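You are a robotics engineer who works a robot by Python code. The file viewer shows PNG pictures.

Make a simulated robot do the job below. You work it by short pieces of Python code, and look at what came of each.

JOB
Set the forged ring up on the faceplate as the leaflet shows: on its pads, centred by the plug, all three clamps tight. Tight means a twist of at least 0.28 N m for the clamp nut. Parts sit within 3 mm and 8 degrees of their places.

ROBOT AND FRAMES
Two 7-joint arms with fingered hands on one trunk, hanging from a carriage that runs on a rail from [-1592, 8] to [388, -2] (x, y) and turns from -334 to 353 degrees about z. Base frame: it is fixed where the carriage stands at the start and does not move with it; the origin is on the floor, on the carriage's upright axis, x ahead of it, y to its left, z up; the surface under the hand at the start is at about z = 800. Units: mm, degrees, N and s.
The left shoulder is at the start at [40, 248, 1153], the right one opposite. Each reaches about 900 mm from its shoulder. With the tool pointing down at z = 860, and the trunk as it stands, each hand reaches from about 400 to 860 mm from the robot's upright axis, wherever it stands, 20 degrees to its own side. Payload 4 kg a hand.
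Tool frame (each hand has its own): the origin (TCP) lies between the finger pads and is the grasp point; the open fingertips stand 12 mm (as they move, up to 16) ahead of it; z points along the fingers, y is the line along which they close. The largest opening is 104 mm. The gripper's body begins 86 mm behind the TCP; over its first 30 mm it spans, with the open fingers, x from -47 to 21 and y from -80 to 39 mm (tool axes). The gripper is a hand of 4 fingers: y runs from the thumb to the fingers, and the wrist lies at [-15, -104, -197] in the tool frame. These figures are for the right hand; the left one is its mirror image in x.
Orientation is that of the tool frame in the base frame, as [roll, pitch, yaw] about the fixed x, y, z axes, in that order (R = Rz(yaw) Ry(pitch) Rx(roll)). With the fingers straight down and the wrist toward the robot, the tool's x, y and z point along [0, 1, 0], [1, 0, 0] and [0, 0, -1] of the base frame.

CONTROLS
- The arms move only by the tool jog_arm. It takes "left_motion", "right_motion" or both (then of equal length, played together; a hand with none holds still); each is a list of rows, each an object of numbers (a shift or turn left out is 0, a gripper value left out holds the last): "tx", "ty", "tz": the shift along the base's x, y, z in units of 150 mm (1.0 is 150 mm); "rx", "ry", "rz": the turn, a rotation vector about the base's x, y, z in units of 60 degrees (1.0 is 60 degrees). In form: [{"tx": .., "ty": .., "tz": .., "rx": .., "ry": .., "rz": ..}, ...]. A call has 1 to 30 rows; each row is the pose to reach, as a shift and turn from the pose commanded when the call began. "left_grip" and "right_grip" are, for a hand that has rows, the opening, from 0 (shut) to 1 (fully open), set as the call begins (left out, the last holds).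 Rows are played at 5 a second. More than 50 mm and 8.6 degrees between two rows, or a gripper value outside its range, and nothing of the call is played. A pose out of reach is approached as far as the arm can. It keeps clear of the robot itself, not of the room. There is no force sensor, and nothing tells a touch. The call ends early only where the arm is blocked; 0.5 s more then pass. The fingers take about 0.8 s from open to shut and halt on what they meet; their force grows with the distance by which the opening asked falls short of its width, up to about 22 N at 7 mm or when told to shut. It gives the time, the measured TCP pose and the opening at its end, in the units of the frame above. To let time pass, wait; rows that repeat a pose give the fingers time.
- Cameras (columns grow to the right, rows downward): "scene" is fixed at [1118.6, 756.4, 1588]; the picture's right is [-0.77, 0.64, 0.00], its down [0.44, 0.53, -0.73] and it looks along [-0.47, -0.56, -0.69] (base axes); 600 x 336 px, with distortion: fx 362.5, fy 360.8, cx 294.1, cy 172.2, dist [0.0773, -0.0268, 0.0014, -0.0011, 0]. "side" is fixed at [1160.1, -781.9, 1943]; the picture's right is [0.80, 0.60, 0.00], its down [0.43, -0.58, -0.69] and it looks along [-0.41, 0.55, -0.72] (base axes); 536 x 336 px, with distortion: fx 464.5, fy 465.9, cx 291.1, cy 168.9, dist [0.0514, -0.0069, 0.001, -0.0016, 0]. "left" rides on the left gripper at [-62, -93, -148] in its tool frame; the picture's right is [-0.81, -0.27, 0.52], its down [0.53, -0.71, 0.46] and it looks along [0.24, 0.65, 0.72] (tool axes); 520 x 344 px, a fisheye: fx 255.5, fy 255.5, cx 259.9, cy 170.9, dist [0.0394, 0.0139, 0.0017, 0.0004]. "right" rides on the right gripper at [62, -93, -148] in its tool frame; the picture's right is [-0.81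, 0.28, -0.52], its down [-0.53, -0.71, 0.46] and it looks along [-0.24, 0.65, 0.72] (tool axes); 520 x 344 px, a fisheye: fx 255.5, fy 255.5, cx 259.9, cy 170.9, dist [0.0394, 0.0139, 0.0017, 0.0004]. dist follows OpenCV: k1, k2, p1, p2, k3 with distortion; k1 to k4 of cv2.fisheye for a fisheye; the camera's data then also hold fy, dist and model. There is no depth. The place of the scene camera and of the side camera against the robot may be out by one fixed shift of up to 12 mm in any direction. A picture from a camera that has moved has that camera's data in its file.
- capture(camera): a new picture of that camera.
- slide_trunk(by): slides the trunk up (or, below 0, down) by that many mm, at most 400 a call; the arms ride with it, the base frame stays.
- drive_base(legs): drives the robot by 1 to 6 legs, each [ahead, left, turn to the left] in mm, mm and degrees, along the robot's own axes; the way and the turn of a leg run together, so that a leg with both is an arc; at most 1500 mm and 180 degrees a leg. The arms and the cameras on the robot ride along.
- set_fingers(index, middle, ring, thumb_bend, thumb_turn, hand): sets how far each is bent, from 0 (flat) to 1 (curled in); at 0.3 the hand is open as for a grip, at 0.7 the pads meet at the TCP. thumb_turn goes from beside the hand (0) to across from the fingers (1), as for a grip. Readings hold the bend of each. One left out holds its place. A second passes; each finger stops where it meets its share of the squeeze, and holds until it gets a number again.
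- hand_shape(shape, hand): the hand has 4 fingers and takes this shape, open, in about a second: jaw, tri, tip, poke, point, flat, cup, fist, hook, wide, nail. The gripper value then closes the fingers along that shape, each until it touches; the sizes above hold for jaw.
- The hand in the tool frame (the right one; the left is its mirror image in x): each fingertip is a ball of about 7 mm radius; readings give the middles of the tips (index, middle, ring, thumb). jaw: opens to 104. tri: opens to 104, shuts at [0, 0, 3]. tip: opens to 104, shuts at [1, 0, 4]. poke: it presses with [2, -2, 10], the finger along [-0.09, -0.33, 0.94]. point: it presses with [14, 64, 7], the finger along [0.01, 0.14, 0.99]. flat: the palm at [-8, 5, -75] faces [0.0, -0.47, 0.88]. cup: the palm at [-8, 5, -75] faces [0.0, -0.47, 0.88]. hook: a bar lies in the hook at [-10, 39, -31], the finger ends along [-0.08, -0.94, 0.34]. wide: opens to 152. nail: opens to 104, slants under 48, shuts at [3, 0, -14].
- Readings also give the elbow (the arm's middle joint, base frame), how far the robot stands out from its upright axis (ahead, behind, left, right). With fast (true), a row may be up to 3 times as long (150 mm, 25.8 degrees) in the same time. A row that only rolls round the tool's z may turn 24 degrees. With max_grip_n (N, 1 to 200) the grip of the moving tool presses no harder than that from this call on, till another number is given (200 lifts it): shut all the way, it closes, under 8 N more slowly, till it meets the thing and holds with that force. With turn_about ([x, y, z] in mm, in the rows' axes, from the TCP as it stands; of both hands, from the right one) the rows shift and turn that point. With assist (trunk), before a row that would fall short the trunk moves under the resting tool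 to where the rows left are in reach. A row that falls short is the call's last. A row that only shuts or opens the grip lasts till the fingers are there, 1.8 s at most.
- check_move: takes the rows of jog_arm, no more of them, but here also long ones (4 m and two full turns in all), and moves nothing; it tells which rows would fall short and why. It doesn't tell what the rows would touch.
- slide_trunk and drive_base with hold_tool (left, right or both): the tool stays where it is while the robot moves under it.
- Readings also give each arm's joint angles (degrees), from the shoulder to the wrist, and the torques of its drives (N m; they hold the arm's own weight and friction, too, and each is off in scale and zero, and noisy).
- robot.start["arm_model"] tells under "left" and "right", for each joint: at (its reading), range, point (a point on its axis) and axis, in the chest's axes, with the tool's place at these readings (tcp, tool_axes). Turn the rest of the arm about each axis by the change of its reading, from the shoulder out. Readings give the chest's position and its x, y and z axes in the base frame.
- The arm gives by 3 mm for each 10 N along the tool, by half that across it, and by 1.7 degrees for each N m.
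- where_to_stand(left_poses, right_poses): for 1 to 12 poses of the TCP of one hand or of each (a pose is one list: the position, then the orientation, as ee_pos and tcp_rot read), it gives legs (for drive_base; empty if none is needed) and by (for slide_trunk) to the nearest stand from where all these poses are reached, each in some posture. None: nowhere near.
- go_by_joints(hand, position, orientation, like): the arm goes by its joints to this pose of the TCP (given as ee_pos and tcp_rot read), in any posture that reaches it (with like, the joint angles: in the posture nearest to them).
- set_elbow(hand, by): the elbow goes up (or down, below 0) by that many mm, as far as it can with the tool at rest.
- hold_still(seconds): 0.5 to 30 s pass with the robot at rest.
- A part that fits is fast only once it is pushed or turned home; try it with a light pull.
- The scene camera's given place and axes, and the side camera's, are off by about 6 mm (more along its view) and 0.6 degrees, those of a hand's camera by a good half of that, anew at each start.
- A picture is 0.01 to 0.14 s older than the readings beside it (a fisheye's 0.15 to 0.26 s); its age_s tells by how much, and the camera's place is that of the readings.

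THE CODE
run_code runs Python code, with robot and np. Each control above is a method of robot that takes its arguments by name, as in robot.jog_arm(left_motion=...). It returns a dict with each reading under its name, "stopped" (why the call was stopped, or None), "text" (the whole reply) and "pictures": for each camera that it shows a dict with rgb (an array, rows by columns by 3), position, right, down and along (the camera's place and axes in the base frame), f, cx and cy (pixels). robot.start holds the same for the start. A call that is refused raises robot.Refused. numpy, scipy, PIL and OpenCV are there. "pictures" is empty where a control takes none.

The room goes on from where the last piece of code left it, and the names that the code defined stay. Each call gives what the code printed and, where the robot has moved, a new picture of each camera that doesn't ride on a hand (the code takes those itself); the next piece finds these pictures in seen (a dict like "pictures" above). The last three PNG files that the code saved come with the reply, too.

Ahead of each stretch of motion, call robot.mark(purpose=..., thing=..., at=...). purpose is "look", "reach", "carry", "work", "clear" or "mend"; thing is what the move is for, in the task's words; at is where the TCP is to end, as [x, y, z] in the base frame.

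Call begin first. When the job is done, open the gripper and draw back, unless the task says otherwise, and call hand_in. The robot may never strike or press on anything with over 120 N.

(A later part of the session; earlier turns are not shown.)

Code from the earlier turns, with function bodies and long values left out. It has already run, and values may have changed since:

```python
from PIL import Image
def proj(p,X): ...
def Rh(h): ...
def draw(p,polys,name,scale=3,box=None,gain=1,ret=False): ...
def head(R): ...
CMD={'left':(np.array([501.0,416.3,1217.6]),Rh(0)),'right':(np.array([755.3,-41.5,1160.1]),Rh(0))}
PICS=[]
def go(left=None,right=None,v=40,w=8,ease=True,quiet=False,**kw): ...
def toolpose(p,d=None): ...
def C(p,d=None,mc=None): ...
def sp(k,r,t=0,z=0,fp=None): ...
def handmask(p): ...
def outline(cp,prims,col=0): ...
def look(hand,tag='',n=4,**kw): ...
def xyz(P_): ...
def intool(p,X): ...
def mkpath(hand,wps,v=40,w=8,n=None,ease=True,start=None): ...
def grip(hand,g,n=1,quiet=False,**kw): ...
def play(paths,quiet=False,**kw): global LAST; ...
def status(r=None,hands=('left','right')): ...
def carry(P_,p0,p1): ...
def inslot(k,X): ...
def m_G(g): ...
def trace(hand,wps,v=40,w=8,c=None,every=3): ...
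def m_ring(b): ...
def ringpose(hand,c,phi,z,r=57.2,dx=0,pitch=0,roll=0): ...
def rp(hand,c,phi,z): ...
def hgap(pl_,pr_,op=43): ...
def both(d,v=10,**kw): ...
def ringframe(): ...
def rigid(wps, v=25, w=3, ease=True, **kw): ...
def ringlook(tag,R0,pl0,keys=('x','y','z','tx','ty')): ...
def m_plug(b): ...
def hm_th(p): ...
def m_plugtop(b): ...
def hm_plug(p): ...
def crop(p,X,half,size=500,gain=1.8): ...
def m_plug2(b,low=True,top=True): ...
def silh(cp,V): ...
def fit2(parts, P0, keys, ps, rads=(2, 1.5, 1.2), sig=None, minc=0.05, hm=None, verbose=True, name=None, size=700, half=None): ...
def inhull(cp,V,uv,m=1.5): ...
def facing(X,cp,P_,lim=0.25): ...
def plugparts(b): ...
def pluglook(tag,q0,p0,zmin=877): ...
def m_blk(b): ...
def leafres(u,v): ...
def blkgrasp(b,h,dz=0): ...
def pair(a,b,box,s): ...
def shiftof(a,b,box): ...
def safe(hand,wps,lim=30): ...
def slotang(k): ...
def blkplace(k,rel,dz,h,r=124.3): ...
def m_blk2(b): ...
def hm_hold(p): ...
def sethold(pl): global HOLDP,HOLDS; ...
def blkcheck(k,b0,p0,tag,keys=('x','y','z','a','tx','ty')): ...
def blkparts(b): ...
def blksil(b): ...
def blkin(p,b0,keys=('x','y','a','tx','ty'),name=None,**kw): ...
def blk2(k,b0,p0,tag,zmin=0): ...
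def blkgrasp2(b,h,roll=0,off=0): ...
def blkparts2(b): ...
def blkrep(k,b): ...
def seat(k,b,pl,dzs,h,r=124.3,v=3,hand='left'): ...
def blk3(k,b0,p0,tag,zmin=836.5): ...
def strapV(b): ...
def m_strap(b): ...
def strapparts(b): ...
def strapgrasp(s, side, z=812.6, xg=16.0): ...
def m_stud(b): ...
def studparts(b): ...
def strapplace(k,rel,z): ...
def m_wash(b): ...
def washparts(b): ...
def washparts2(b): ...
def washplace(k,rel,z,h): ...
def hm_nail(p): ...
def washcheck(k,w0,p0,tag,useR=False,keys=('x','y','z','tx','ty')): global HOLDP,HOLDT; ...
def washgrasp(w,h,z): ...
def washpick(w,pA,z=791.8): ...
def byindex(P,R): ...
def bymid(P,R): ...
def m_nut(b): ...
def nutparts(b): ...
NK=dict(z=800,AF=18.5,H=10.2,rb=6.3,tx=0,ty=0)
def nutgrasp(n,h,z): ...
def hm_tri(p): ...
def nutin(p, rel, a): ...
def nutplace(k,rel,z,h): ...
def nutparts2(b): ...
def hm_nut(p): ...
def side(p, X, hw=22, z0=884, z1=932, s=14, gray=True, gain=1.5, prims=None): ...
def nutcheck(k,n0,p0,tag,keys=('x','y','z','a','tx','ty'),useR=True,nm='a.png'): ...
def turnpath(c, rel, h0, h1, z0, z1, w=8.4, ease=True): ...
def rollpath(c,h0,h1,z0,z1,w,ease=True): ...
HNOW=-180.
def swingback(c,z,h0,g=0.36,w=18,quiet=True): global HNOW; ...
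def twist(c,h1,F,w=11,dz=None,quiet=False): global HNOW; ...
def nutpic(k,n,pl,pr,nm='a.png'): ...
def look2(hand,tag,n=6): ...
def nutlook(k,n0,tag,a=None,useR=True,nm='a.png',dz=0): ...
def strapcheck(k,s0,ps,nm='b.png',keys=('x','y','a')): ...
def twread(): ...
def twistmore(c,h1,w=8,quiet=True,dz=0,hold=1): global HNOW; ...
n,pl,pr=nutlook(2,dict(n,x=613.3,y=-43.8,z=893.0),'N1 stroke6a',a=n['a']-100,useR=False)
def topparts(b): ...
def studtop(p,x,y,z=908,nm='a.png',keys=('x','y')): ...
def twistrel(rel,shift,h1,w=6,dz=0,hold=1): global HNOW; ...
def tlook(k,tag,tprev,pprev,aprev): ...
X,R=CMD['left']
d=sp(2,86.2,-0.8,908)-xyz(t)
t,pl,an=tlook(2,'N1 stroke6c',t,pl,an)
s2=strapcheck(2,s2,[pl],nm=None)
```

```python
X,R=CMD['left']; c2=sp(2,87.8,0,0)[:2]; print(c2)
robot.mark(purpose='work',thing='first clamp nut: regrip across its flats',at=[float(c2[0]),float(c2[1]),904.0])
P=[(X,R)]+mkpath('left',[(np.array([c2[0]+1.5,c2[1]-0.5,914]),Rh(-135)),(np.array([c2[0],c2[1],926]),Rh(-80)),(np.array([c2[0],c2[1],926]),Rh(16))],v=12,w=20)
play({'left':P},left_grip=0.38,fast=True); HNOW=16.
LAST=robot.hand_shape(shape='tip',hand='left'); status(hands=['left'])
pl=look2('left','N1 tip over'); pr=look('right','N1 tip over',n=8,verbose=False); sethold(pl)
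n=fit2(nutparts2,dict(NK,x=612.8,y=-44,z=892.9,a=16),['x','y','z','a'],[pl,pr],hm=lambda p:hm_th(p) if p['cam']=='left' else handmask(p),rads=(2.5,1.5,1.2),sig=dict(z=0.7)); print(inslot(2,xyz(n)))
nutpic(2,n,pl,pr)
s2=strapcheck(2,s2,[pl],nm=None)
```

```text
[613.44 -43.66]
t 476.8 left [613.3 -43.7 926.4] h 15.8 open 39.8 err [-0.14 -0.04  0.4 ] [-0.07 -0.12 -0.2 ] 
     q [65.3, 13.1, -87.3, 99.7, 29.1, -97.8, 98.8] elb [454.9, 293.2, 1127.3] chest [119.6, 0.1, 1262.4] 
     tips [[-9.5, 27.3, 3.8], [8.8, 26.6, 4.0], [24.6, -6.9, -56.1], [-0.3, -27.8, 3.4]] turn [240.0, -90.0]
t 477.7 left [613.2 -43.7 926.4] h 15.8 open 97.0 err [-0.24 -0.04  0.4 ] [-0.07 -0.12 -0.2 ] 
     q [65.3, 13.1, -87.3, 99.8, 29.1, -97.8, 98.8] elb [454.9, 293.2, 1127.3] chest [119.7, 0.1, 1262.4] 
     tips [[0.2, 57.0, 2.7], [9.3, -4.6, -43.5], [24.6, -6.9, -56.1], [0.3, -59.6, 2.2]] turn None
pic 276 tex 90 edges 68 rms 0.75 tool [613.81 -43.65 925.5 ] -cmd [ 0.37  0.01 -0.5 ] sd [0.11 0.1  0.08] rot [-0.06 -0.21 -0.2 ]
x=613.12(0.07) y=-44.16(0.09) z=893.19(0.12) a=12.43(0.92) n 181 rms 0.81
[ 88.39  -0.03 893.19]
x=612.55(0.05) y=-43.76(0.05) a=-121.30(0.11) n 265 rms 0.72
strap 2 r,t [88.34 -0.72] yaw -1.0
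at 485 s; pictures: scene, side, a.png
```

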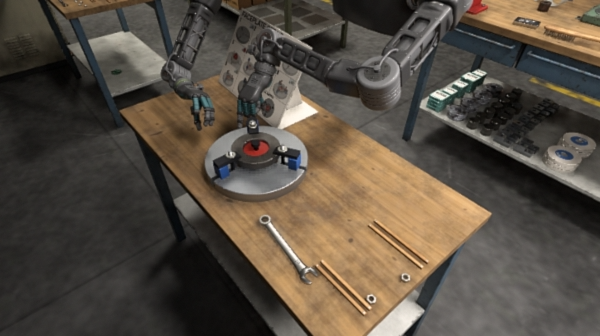

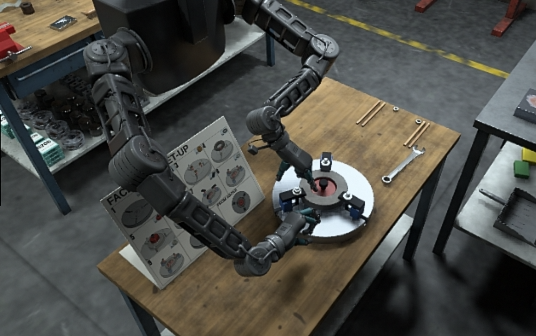

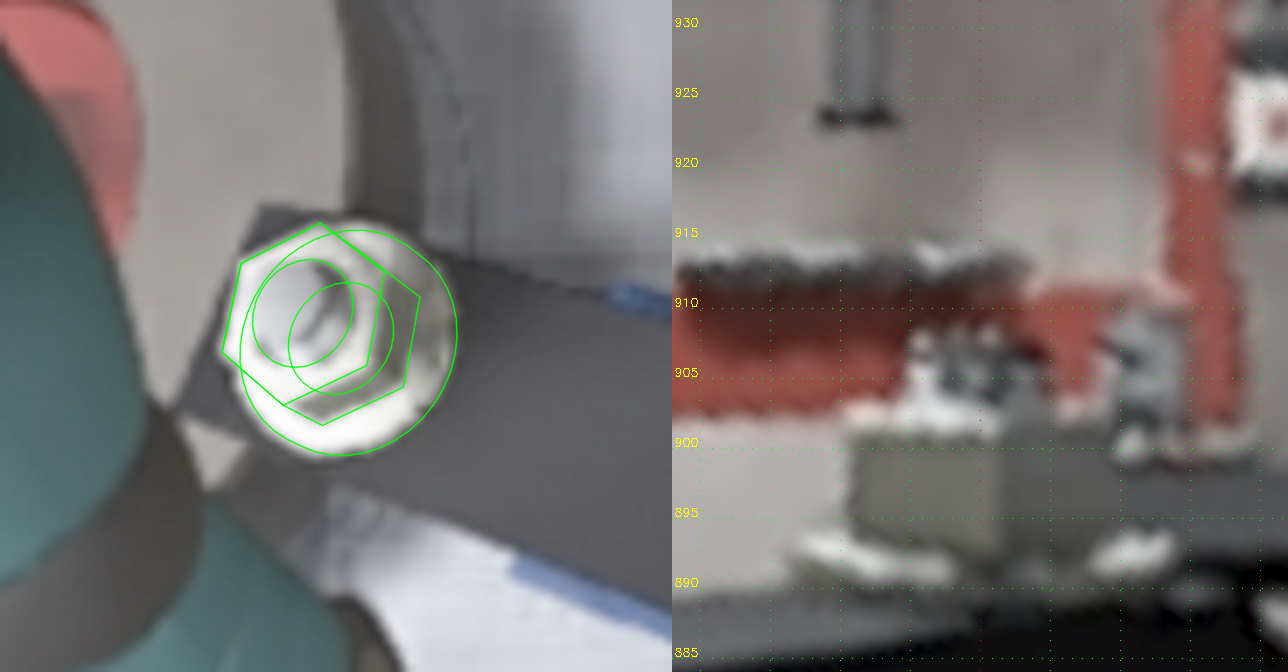

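```python
c2=np.array([613.2,-43.9])-Rh(12)[:2,:2]@np.array([0.3,-0.6])
HNOW=12.
go(left=[([c2[0],c2[1],912],12,6),([c2[0],c2[1],904.2],12,3)],left_grip=0.33,quiet=True,ease='soft')
robot.mark(purpose='work',thing='first clamp nut: tighten it',at=[float(c2[0]),float(c2[1]),904.2])
grip('left',0,max_grip_n=200); twread()
pl=look2('left','N1 tip gripped')
t=studtop(pl,613.1,-44.1,z=908.5,nm=None); print(intool(pl,xyz(t)))
t,pl,an=tlook(2,'N1 tip gripped',t,pl,12.4)
```

```text
t 490.0 left [612.8 -43.6 903.8] h 11.9 open 12.0 err [-1.05  0.47 -0.4 ] [ 0.37  0.18 -0.1 ] 
     q [64.1, 14.0, -89.0, 99.1, 27.7, -93.4, 96.2] elb [451.4, 294.8, 1120.4] chest [119.7, 0.1, 1262.4] 
     tips [[-0.5, 11.7, 4.1], [8.9, -2.9, -53.1], [25.0, -6.3, -60.4], [0.0, -16.2, 2.7]] turn [240.0, -90.0]
h 12.0 herr -0.10 tq [16.26, -2.63, 7.76, 3.03, -0.8, 0.08, 0.22] tips [[-0.5, 11.7, 4.1], [8.9, -2.9, -53.1], [0.0, -16.2, 2.7]] open 12.0
pic 278 tex 98 edges 77 rms 0.72 tool [613.28 -43.16 903.31] -cmd [-0.57  0.91 -0.89] sd [0.09 0.09 0.08] rot [ 0.23  0.15 -0.08]
x=611.37(0.14) y=-44.82(0.17) n 24 rms 0.79
[-1.21 -2.22 -5.19]
pic 279 tex 98 edges 75 rms 0.73 tool [613.28 -43.16 903.3 ] -cmd [-0.57  0.91 -0.9 ] sd [0.09 0.09 0.08] rot [ 0.23  0.15 -0.08]
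x=611.38(0.15) y=-44.79(0.17) n 22 rms 0.76
stud r,t [89.82 -1.22] in tool [-1.18 -2.21] nut a 12.7 a-h 0.8
at 490 s; pictures: scene, side, a.png
```

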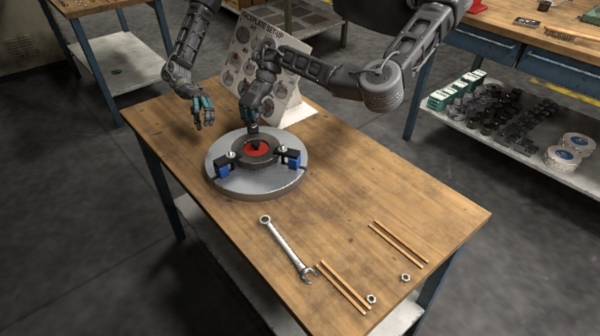

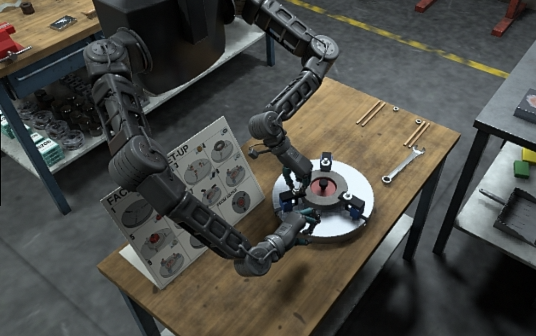

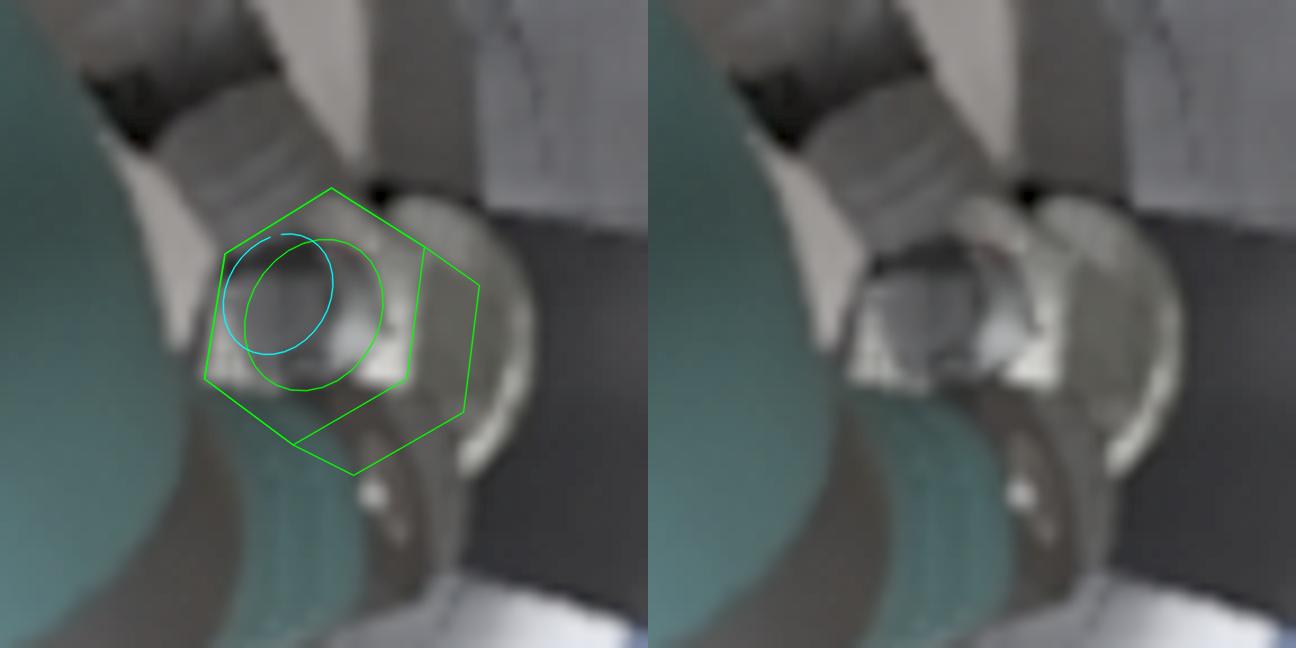

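```python
d=sp(2,87.6,0,908.5)-xyz(t); print(d)
twistrel([-0.9,-2.2],d,-33)
t,pl,an=tlook(2,'N1 t45',t,pl,an)
s2=strapcheck(2,s2,[pl],nm=None)
```

```text
[2.17 1.3  0.  ]
h -33 herr -0.10 tq [16.68, -0.3, 8.58, 2.66, -0.73, 0.7, 0.21] tips [[-0.5, 11.7, 4.1], [8.1, -2.3, -59.1], [-0.7, -15.3, 2.6]] open 12.1
pic 280 tex 152 edges 51 rms 0.63 tool [615.89 -44.76 903.45] -cmd [-0.5  -0.21 -0.75] sd [0.08 0.07 0.09] rot [ 0.01 -0.04  0.24]
x=613.89(0.21) y=-45.03(0.14) n 25 rms 1.07
stud r,t [88.75  1.07] in tool [-1.3  -1.53] nut a -27.8 a-h 5.0
x=613.08(0.06) y=-44.26(0.06) a=-121.82(0.10) n 263 rms 0.62
strap 2 r,t [88.5  -0.02] yaw -1.5
at 493 s; pictures: scene, side, a.png
```

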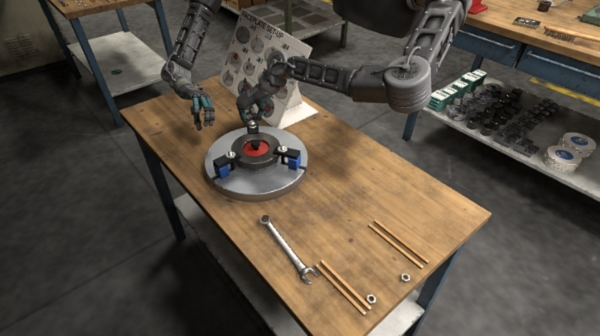

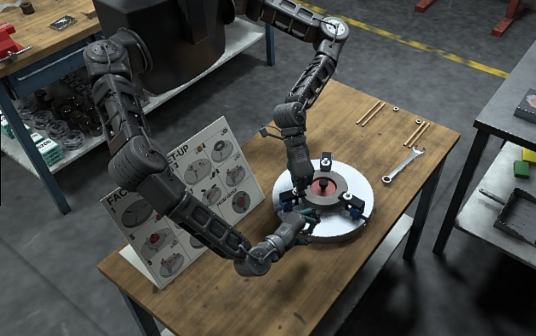

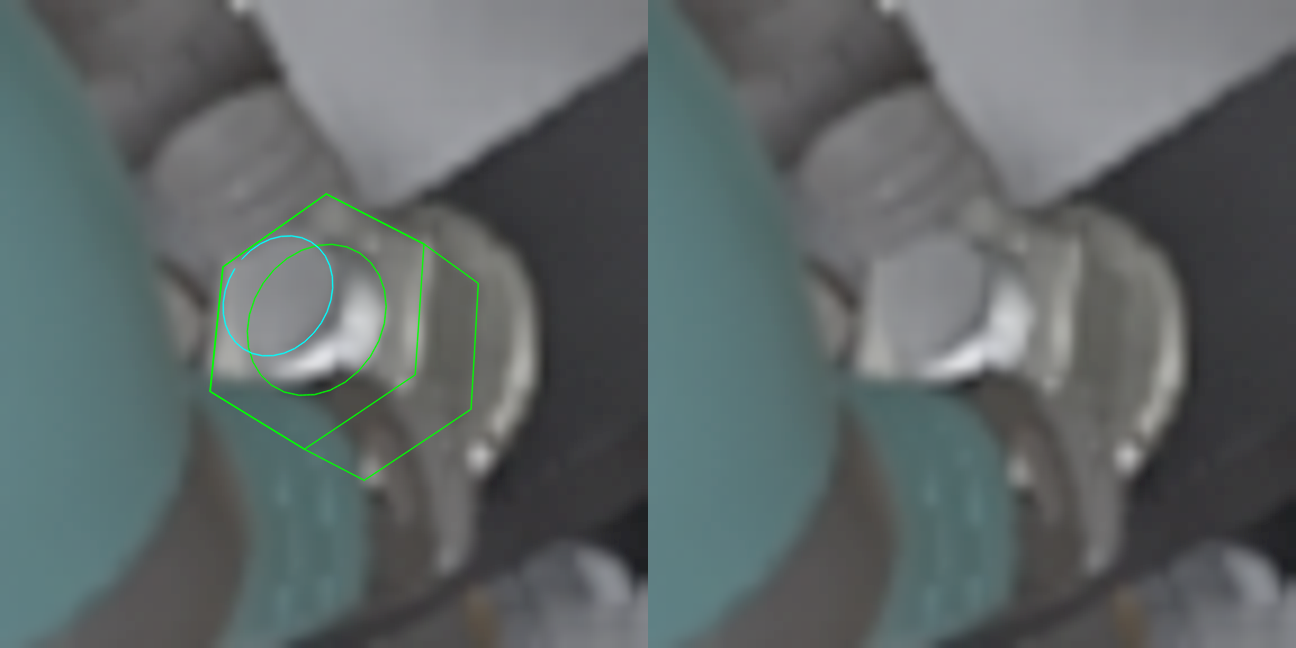

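```python
d=(sp(2,87.6,0,908.5)-xyz(t))*0.6; print(d)
twistrel([-1.1,-1.8],d,-78)
t,pl,an=tlook(2,'N1 t90',t,pl,an)
s2=strapcheck(2,s2,[pl],nm=None)
```

```text
[-0.21  0.92  0.  ]
h -78 herr -0.10 tq [17.37, -0.09, 8.73, 1.6, -0.15, 0.72, 0.34] tips [[-0.5, 11.7, 4.1], [8.1, -2.3, -59.1], [-0.7, -15.3, 2.6]] open 12.1
pic 281 tex 99 edges 60 rms 0.59 tool [615.25 -45.14 903.36] -cmd [-0.27 -0.04 -0.84] sd [0.1  0.09 0.14] rot [-0.21  0.22 -0.02]
x=613.60(0.16) y=-44.17(0.13) n 27 rms 0.84
stud r,t [88.16  0.39] in tool [-1.44 -1.28] nut a -80.1 a-h 57.9
x=613.05(0.05) y=-43.94(0.06) a=-121.72(0.10) n 271 rms 0.63
strap 2 r,t [88.24 -0.2 ] yaw -1.4
at 495 s; pictures: scene, side, a.png
```

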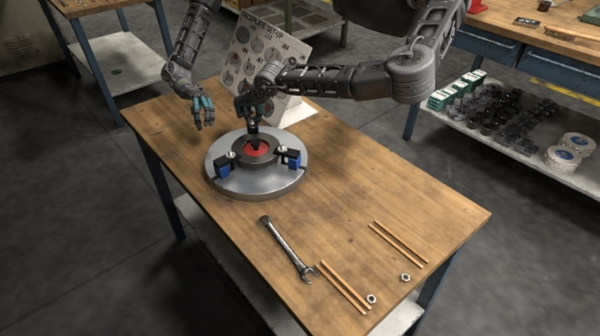

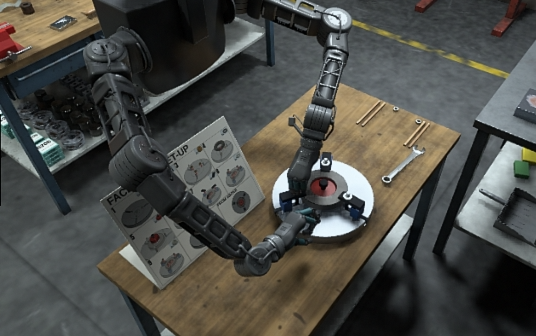

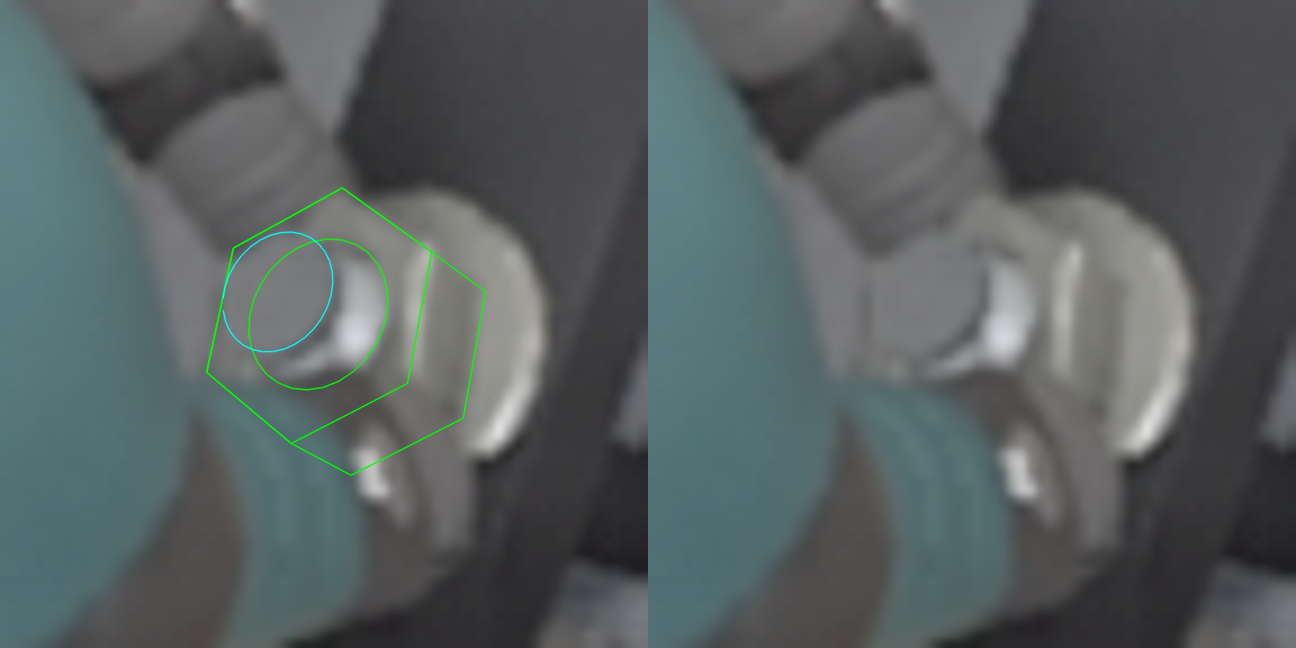

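```python
d=(sp(2,87.6,0,908.5)-xyz(t))*0.5; print(d)
twistrel([-1.2,-1.6],d,-123)
t,pl,an=tlook(2,'N1 t135',t,pl,an)
s2=strapcheck(2,s2,[pl],nm=None)
```

```text
[-0.03  0.34  0.  ]
h -123 herr -0.10 tq [20.01, -0.41, 7.72, 1.46, 0.24, 0.14, 0.29] tips [[-0.5, 11.7, 4.1], [8.1, -2.3, -59.1], [0.2, -15.2, 1.8]] open 12.0
pic 282 tex 127 edges 67 rms 0.57 tool [612.68 -45.52 903.34] -cmd [-1.44 -0.08 -0.86] sd [0.06 0.09 0.05] rot [-0.17 -0.06 -0.09]
x=612.92(0.12) y=-43.80(0.15) n 27 rms 0.72
stud r,t [88.19 -0.38] in tool [-0.73 -1.56] nut a -121.7 a-h 1.4
x=612.59(0.06) y=-44.18(0.07) a=-121.48(0.11) n 216 rms 0.70
strap 2 r,t [88.68 -0.47] yaw -1.2
at 498 s; pictures: scene, side, a.png
```

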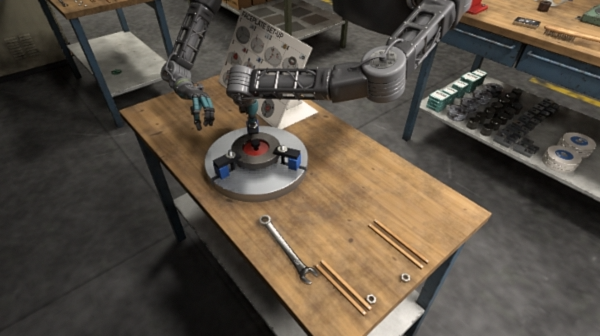

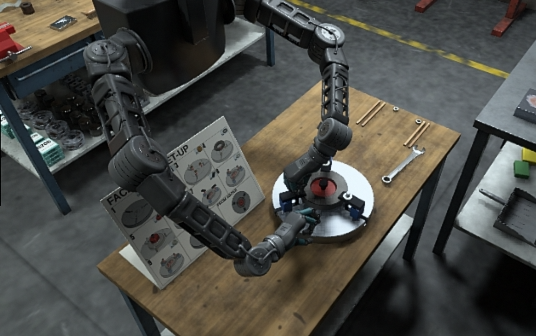

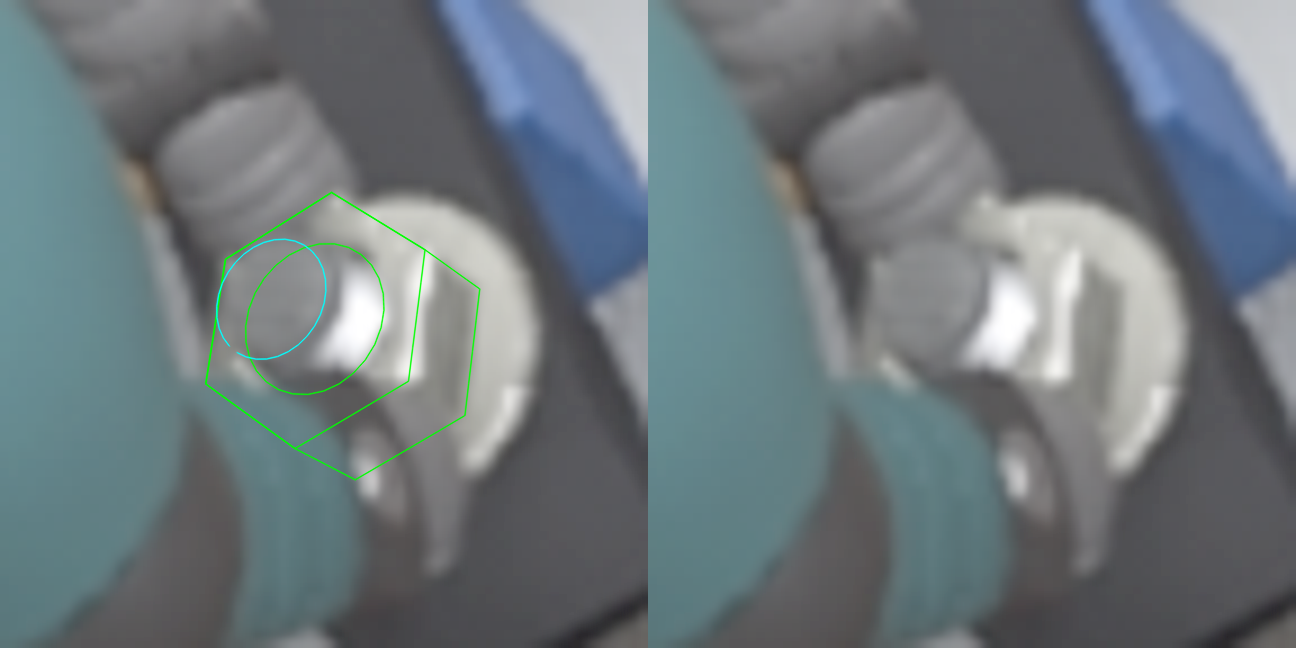

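```python
d=(sp(2,87.6,0,908.5)-xyz(t))*0.5; print(d)
twistrel([-1.0,-1.6],d,-173)
t,pl,an=tlook(2,'N1 t185',t,pl,an)
pr=look('right','N1 t185',n=8,verbose=False); Image.fromarray(np.hstack([side(PICS[277],[613.3,-43.7],z0=881,z1=921,gray=False),side(pr,[613.3,-43.7],z0=881,z1=921,gray=False)])).save('b.png')
```

```text
[0.31 0.16 0.  ]
h -173 herr -0.10 tq [20.34, -1.13, 4.43, 0.11, -0.36, -0.9, 0.36] tips [[-0.5, 11.7, 4.1], [8.1, -2.3, -59.1], [0.2, -15.2, 1.8]] open 12.0
pic 283 tex 224 edges 63 rms 0.50 tool [612.17 -44.53 903.38] -cmd [-0.84  0.06 -0.82] sd [0.09 0.1  0.11] rot [-0.16  0.04 -0.17]
x=613.88(0.15) y=-43.01(0.14) n 31 rms 0.95
stud r,t [87.02  0.04] in tool [-1.29 -1.87] nut a -171.5 a-h 1.6
at 500 s; pictures: scene, side, a.png, b.png
```

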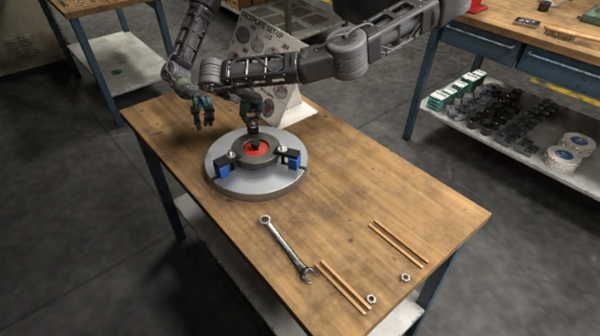

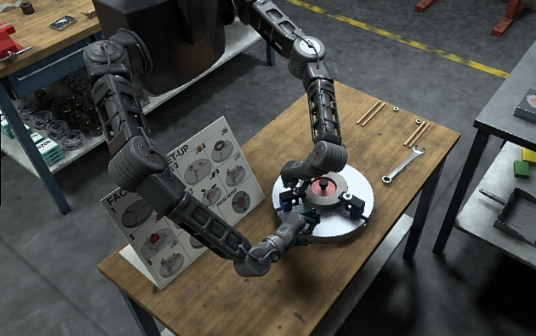

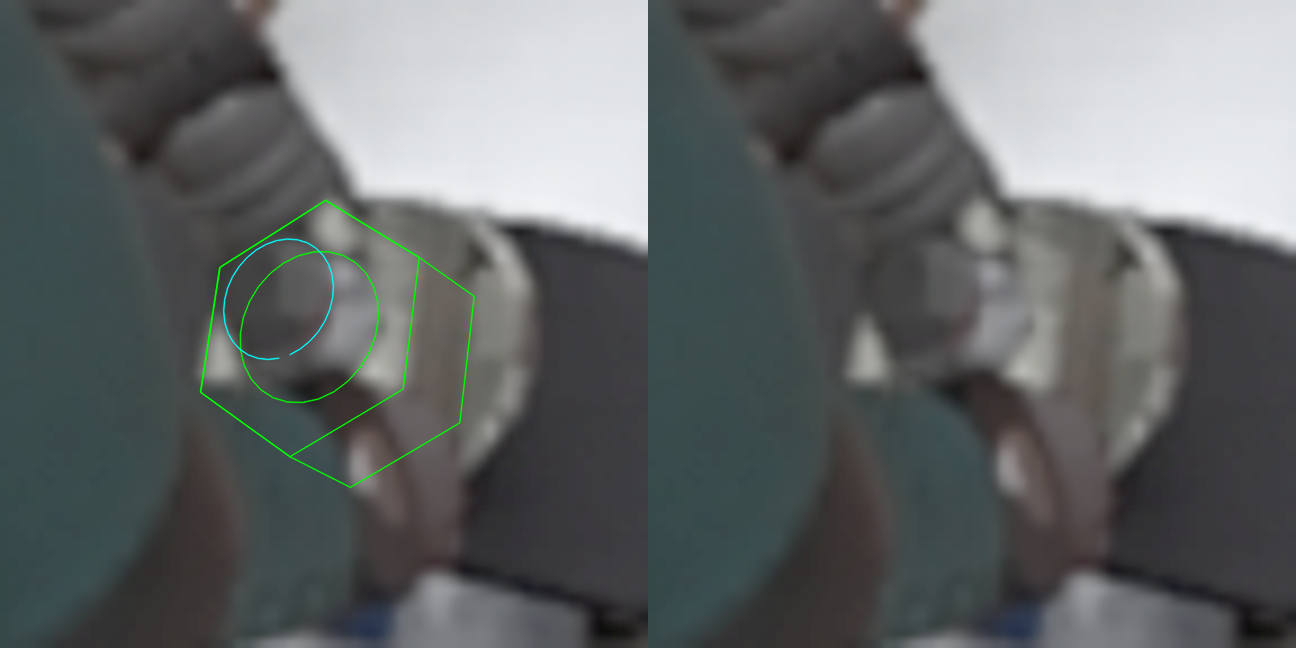

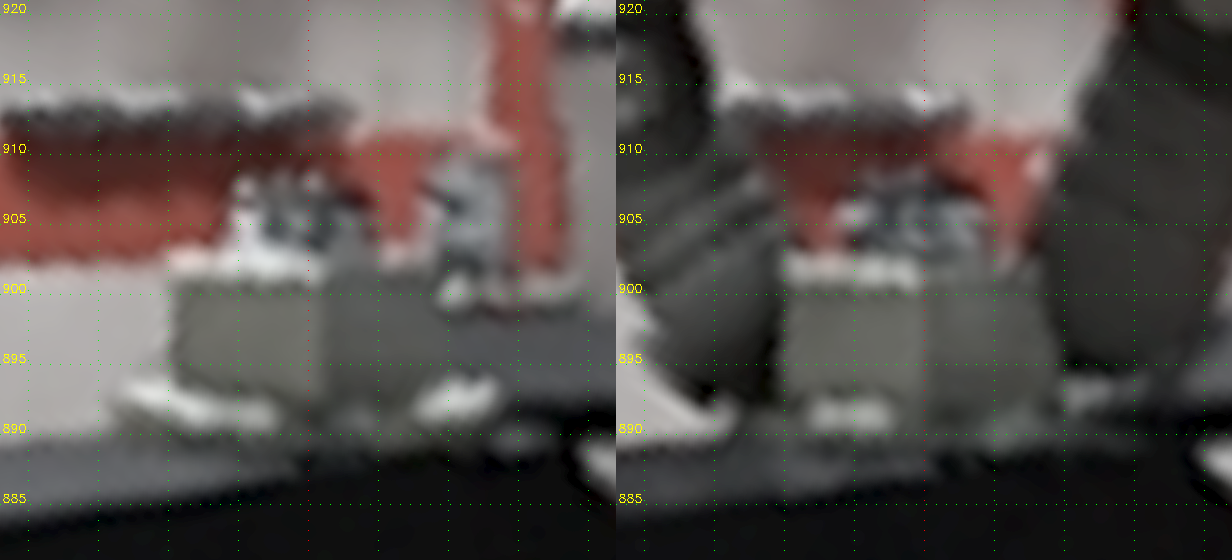

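```python
def tipcentre(k,h,rel=(-0.6,-1.8),r=87.7): return sp(k,r,0,0)[:2]-Rh(h)[:2,:2]@np.array(rel)
def swingtip(k,h0,z,g=0.36,w=22,rel=(-0.6,-1.8),r=87.7):
    global HNOW
    X,R=CMD['left']; c=X[:2]+R[:2,:2]@np.array(rel); ct=sp(k,r,0,0)[:2]
    n_=max(0,int(np.ceil(abs(h0-HNOW)/w-1.25))); wt=np.r_[[0.5],np.ones(n_),[0.55,0.2,0.0]]; ts=np.cumsum(wt)/wt.sum(); P=[(X,R)]
    for s in ts:
        Rs=Rh(HNOW+(h0-HNOW)*s); P.append((np.r_[c+(ct-c)*s-Rs[:2,:2]@np.array(rel),X[2]+(z-X[2])*s],Rs))
    play({'left':P},True,left_grip=g,fast=True); HNOW=h0
swingtip(2,8,904.4)
grip('left',0,quiet=True,max_grip_n=200); twread()
twistrel([-0.8,-1.8],[0,0],-37)
pl=look2('left','N1 u45'); t=studtop(pl,613.2,-43.8,z=908.8,nm=None)
t,pl,an=tlook(2,'N1 u45',t,pl,-37)
```

```text
h 8 herr -0.10 tq [15.55, -2.37, 7.31, 4.17, -0.87, 0.14, 0.24] tips [[-1.2, 11.8, 3.1], [8.3, -3.2, -51.8], [-0.2, -15.4, 2.4]] open 14.5
h -37 herr 0.10 tq [15.73, -1.91, 8.04, 3.97, -0.33, 1.08, 0.32] tips [[-0.8, 12.9, 4.1], [7.7, -2.2, -58.4], [-3.5, -15.0, 2.2]] open 14.3
pic 285 tex 155 edges 58 rms 0.68 tool [615.92 -43.24 903.43] -cmd [ 0.48  0.98 -0.97] sd [0.07 0.07 0.07] rot [ 0.05 -0.02  0.15]
x=613.54(0.20) y=-43.84(0.17) n 24 rms 1.03
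pic 286 tex 155 edges 56 rms 0.69 tool [615.88 -43.3  903.39] -cmd [ 0.44  0.92 -1.01] sd [0.07 0.07 0.07] rot [ 0.05 -0.03  0.15]
x=613.38(0.20) y=-43.90(0.16) n 25 rms 1.05
stud r,t [88.04  0.07] in tool [-1.97 -1.64] nut a -25.3 a-h 11.5
at 509 s; pictures: scene, side, a.png
```

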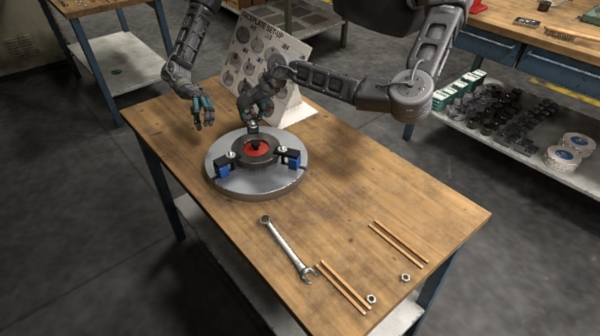

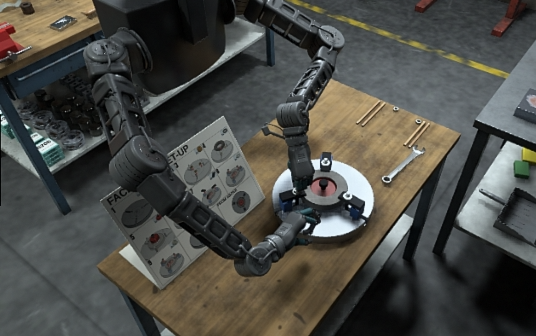

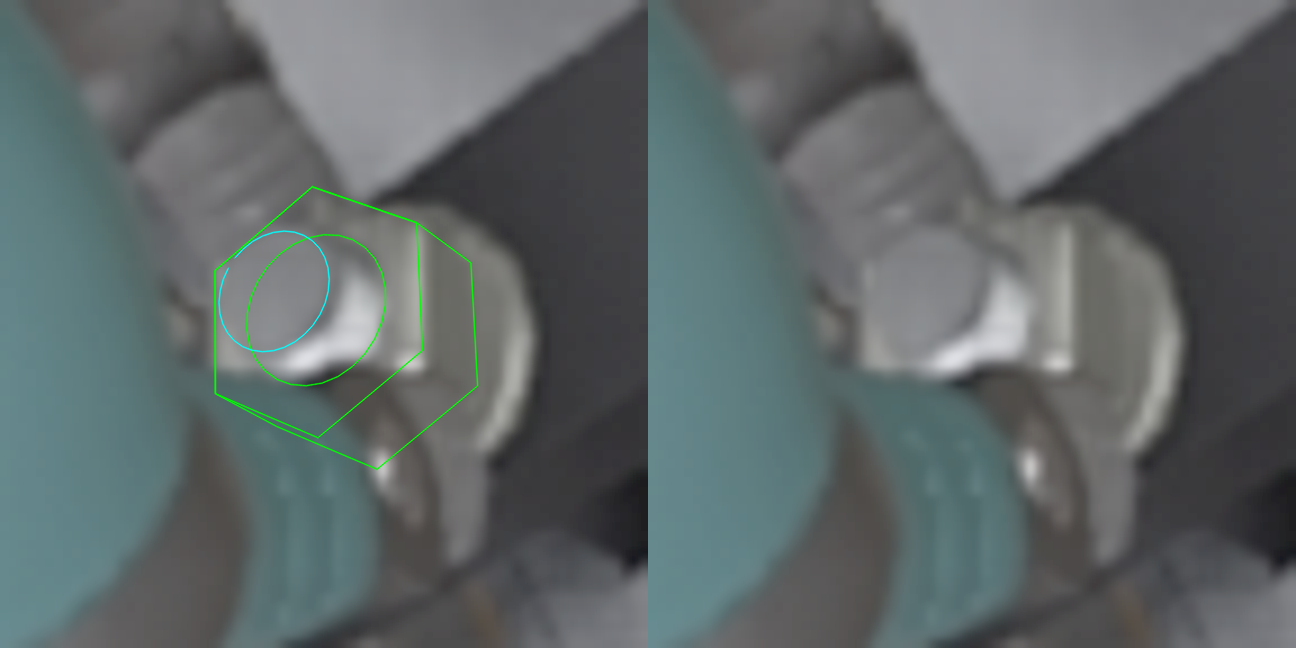

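```python
twistrel([-1.9,-1.7],[0,0],-49,w=4)
t,pl,an=tlook(2,'N1 u57',t,pl,an+4)
print(LAST['left_tcp_rot'],LAST['left_joint angles'])
```

```text
h -49 herr 0.10 tq [16.52, -0.86, 8.17, 3.18, -0.45, 0.81, 0.25] tips [[-0.8, 12.9, 4.1], [7.7, -2.2, -58.4], [-2.1, -15.0, 2.9]] open 13.6
pic 287 tex 118 edges 74 rms 0.72 tool [615.49 -43.65 903.23] -cmd [ 0.    1.1  -1.17] sd [0.06 0.08 0.13] rot [-0.28 -0.    0.04]
x=613.27(0.16) y=-43.82(0.12) n 24 rms 0.74
stud r,t [88.02 -0.07] in tool [-1.8  -1.31] nut a -42.1 a-h 6.9
[179.8, 0.0, 41.1] [62.3, 28.0, -83.9, 101.9, 47.1, -54.6, 30.1]
at 510 s; pictures: scene, side, a.png
```

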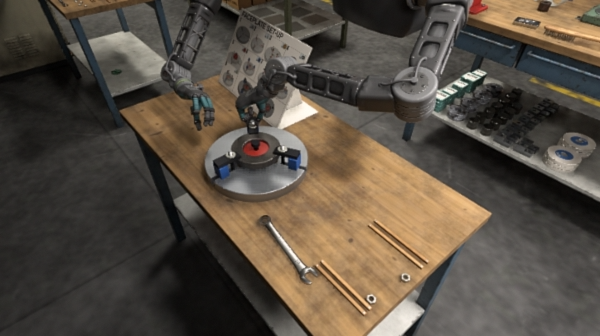

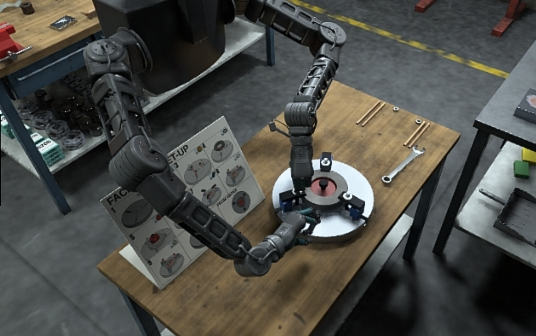

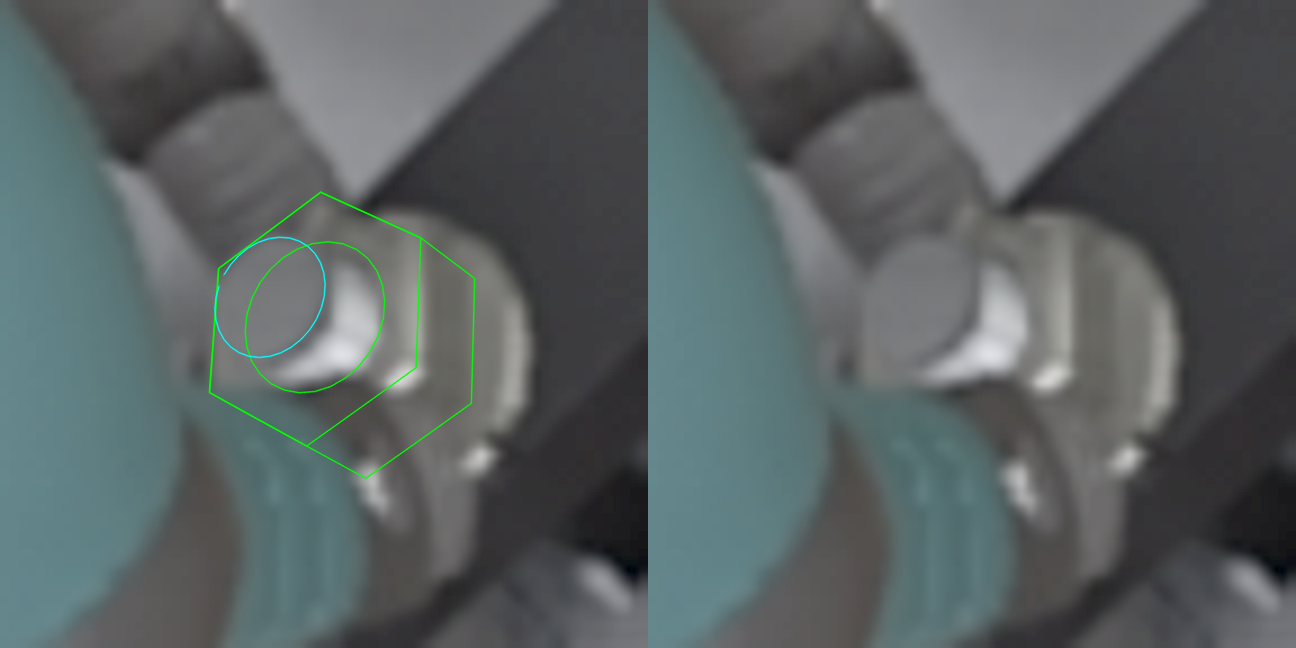

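```python
twistrel([-1.8,-1.5],[0,0],-74,w=5)
t,pl,an=tlook(2,'N1 u82',t,pl,an+3)
print(LAST['left_tcp_rot'],LAST['left_joint angles'])
```

```text
h -74 herr 0.40 tq [17.82, -2.64, 9.3, 3.99, 0.08, 1.18, 0.25] tips [[-0.8, 12.9, 4.1], [7.7, -2.2, -58.4], [-1.8, -16.1, 1.1]] open 13.5
pic 288 tex 100 edges 60 rms 0.55 tool [615.19 -45.02 903.58] -cmd [-0.1   0.72 -0.82] sd [0.1  0.08 0.14] rot [-0.04 -0.05  0.47]
x=613.19(0.16) y=-44.02(0.13) n 25 rms 0.85
stud r,t [88.24 -0.04] in tool [-1.63 -1.52] nut a -61.9 a-h 11.6
[-180.0, -0.2, 16.4] [66.5, 27.5, -86.0, 94.6, 73.5, -48.0, -8.3]
at 512 s; pictures: scene, side, a.png
```

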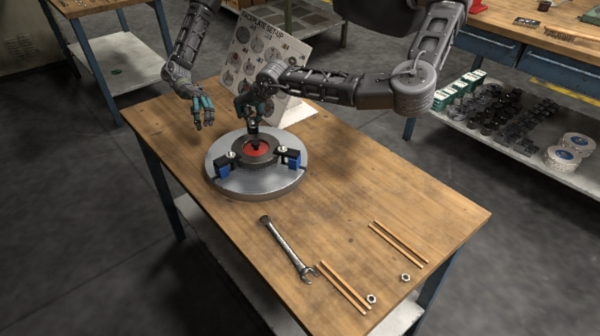

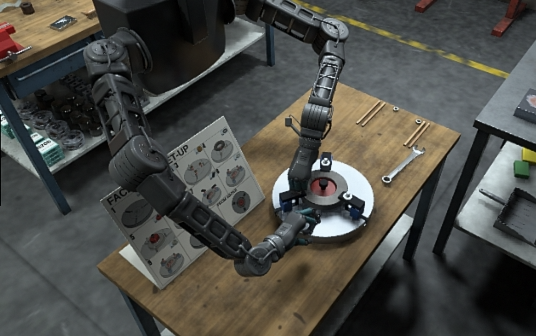

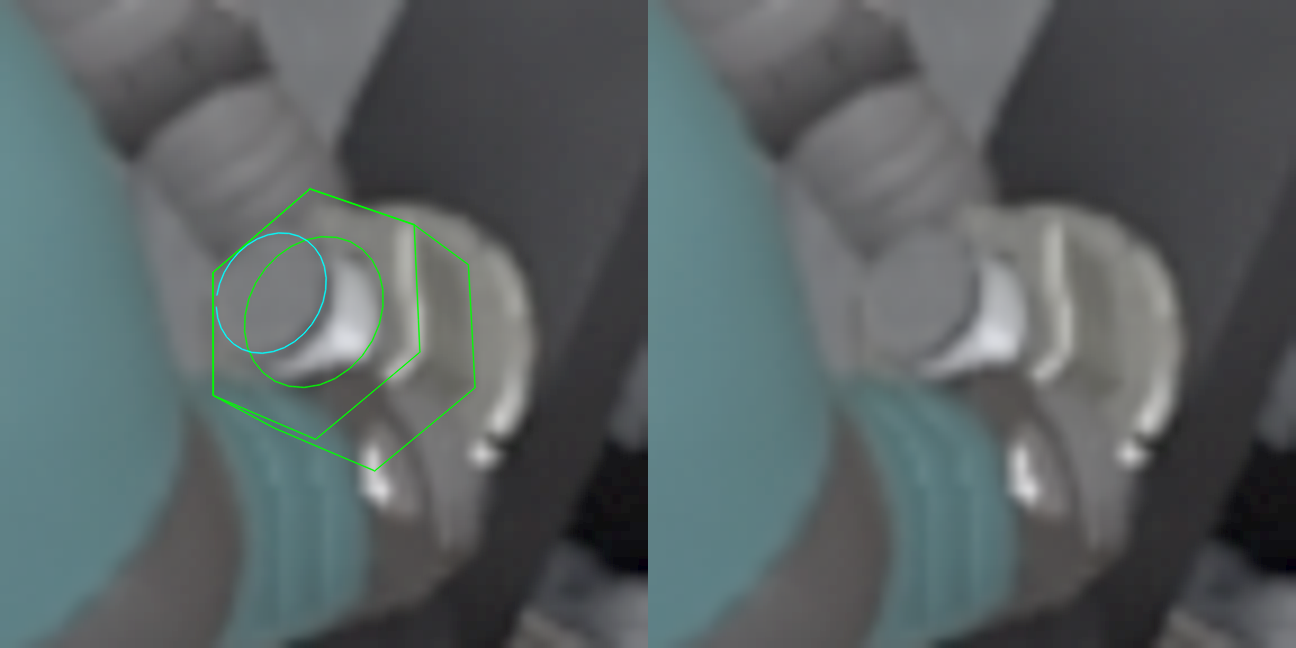

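```python
twistrel([-1.7,-1.5],[0,0],-94,w=5)
t,pl,an=tlook(2,'N1 u102',t,pl,an+5)
print(LAST['left_tcp_rot'],LAST['left_joint angles'])
```

```text
h -94 herr 0.60 tq [17.8, -2.73, 8.07, 3.72, 0.3, 0.68, 0.1] tips [[-0.8, 12.9, 4.1], [7.7, -2.2, -58.4], [-2.3, -16.1, 2.6]] open 13.5
pic 289 tex 113 edges 61 rms 0.58 tool [614.63 -46.16 903.9 ] -cmd [-0.21  0.22 -0.5 ] sd [0.08 0.07 0.07] rot [-0.   -0.14  0.63]
x=613.02(0.18) y=-44.35(0.15) n 27 rms 0.92
stud r,t [88.61 -0.01] in tool [-1.7  -1.71] nut a -74.5 a-h 18.9
[-180.0, -0.4, -3.4] [65.9, 24.0, -83.1, 86.3, 90.7, -54.8, -39.5]
at 514 s; pictures: scene, side, a.png
```

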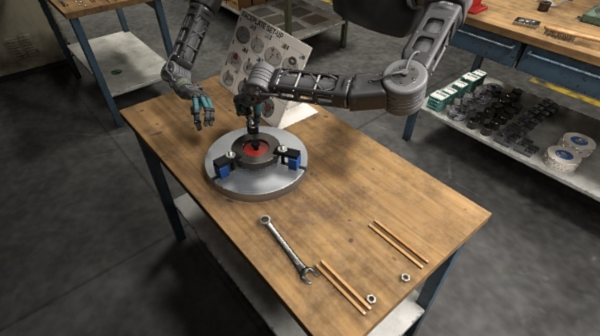

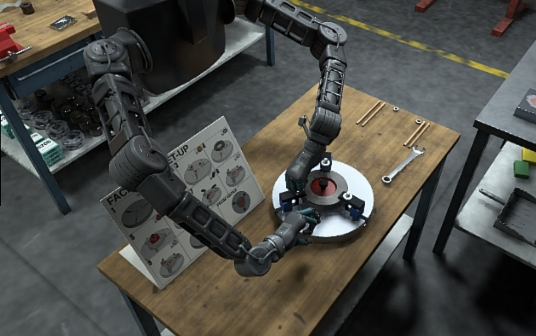

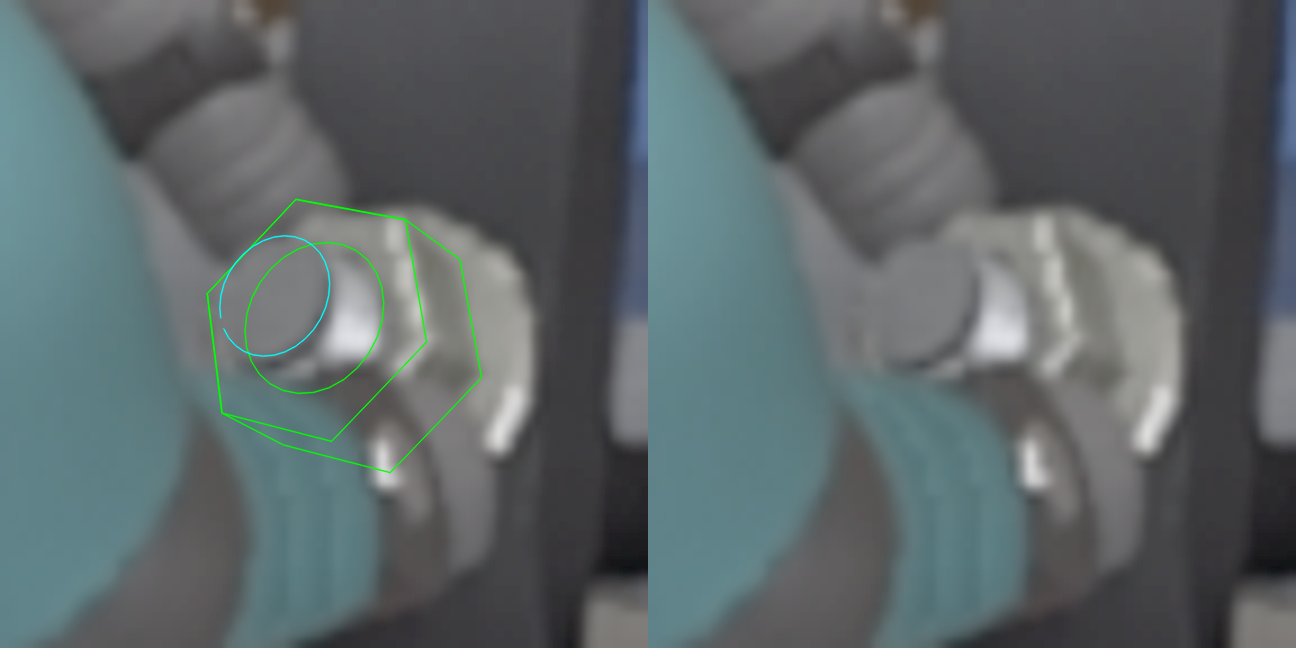

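```python
twistrel([-1.7,-1.6],[0,0],-106,w=4)
t,pl,an=tlook(2,'N1 u114',t,pl,an+5)
print(LAST['left_tcp_rot'],LAST['left_joint angles'])
```

```text
h -106 herr 0.10 tq [20.78, -0.46, 10.44, -1.03, -1.55, 2.84, -0.35] tips [[-2.7, 8.1, 3.1], [7.7, -2.2, -58.4], [2.1, -15.7, 2.0]] open 12.9
pic 290 tex 129 edges 63 rms 0.65 tool [606.3  -44.1  903.06] -cmd [-8.14  2.57 -1.34] sd [0.06 0.06 0.04] rot [ 0.11  0.53 -0.06]
x=606.04(0.19) y=-41.75(0.19) n 17 rms 0.83
stud r,t [89.89 -7.36] in tool [-0.96 -2.18] nut a -54.4 a-h 51.6
[180.0, 0.6, -15.9] [66.4, 21.1, -82.3, 80.9, 98.7, -62.0, -55.4]
at 515 s; pictures: scene, side, a.png
```

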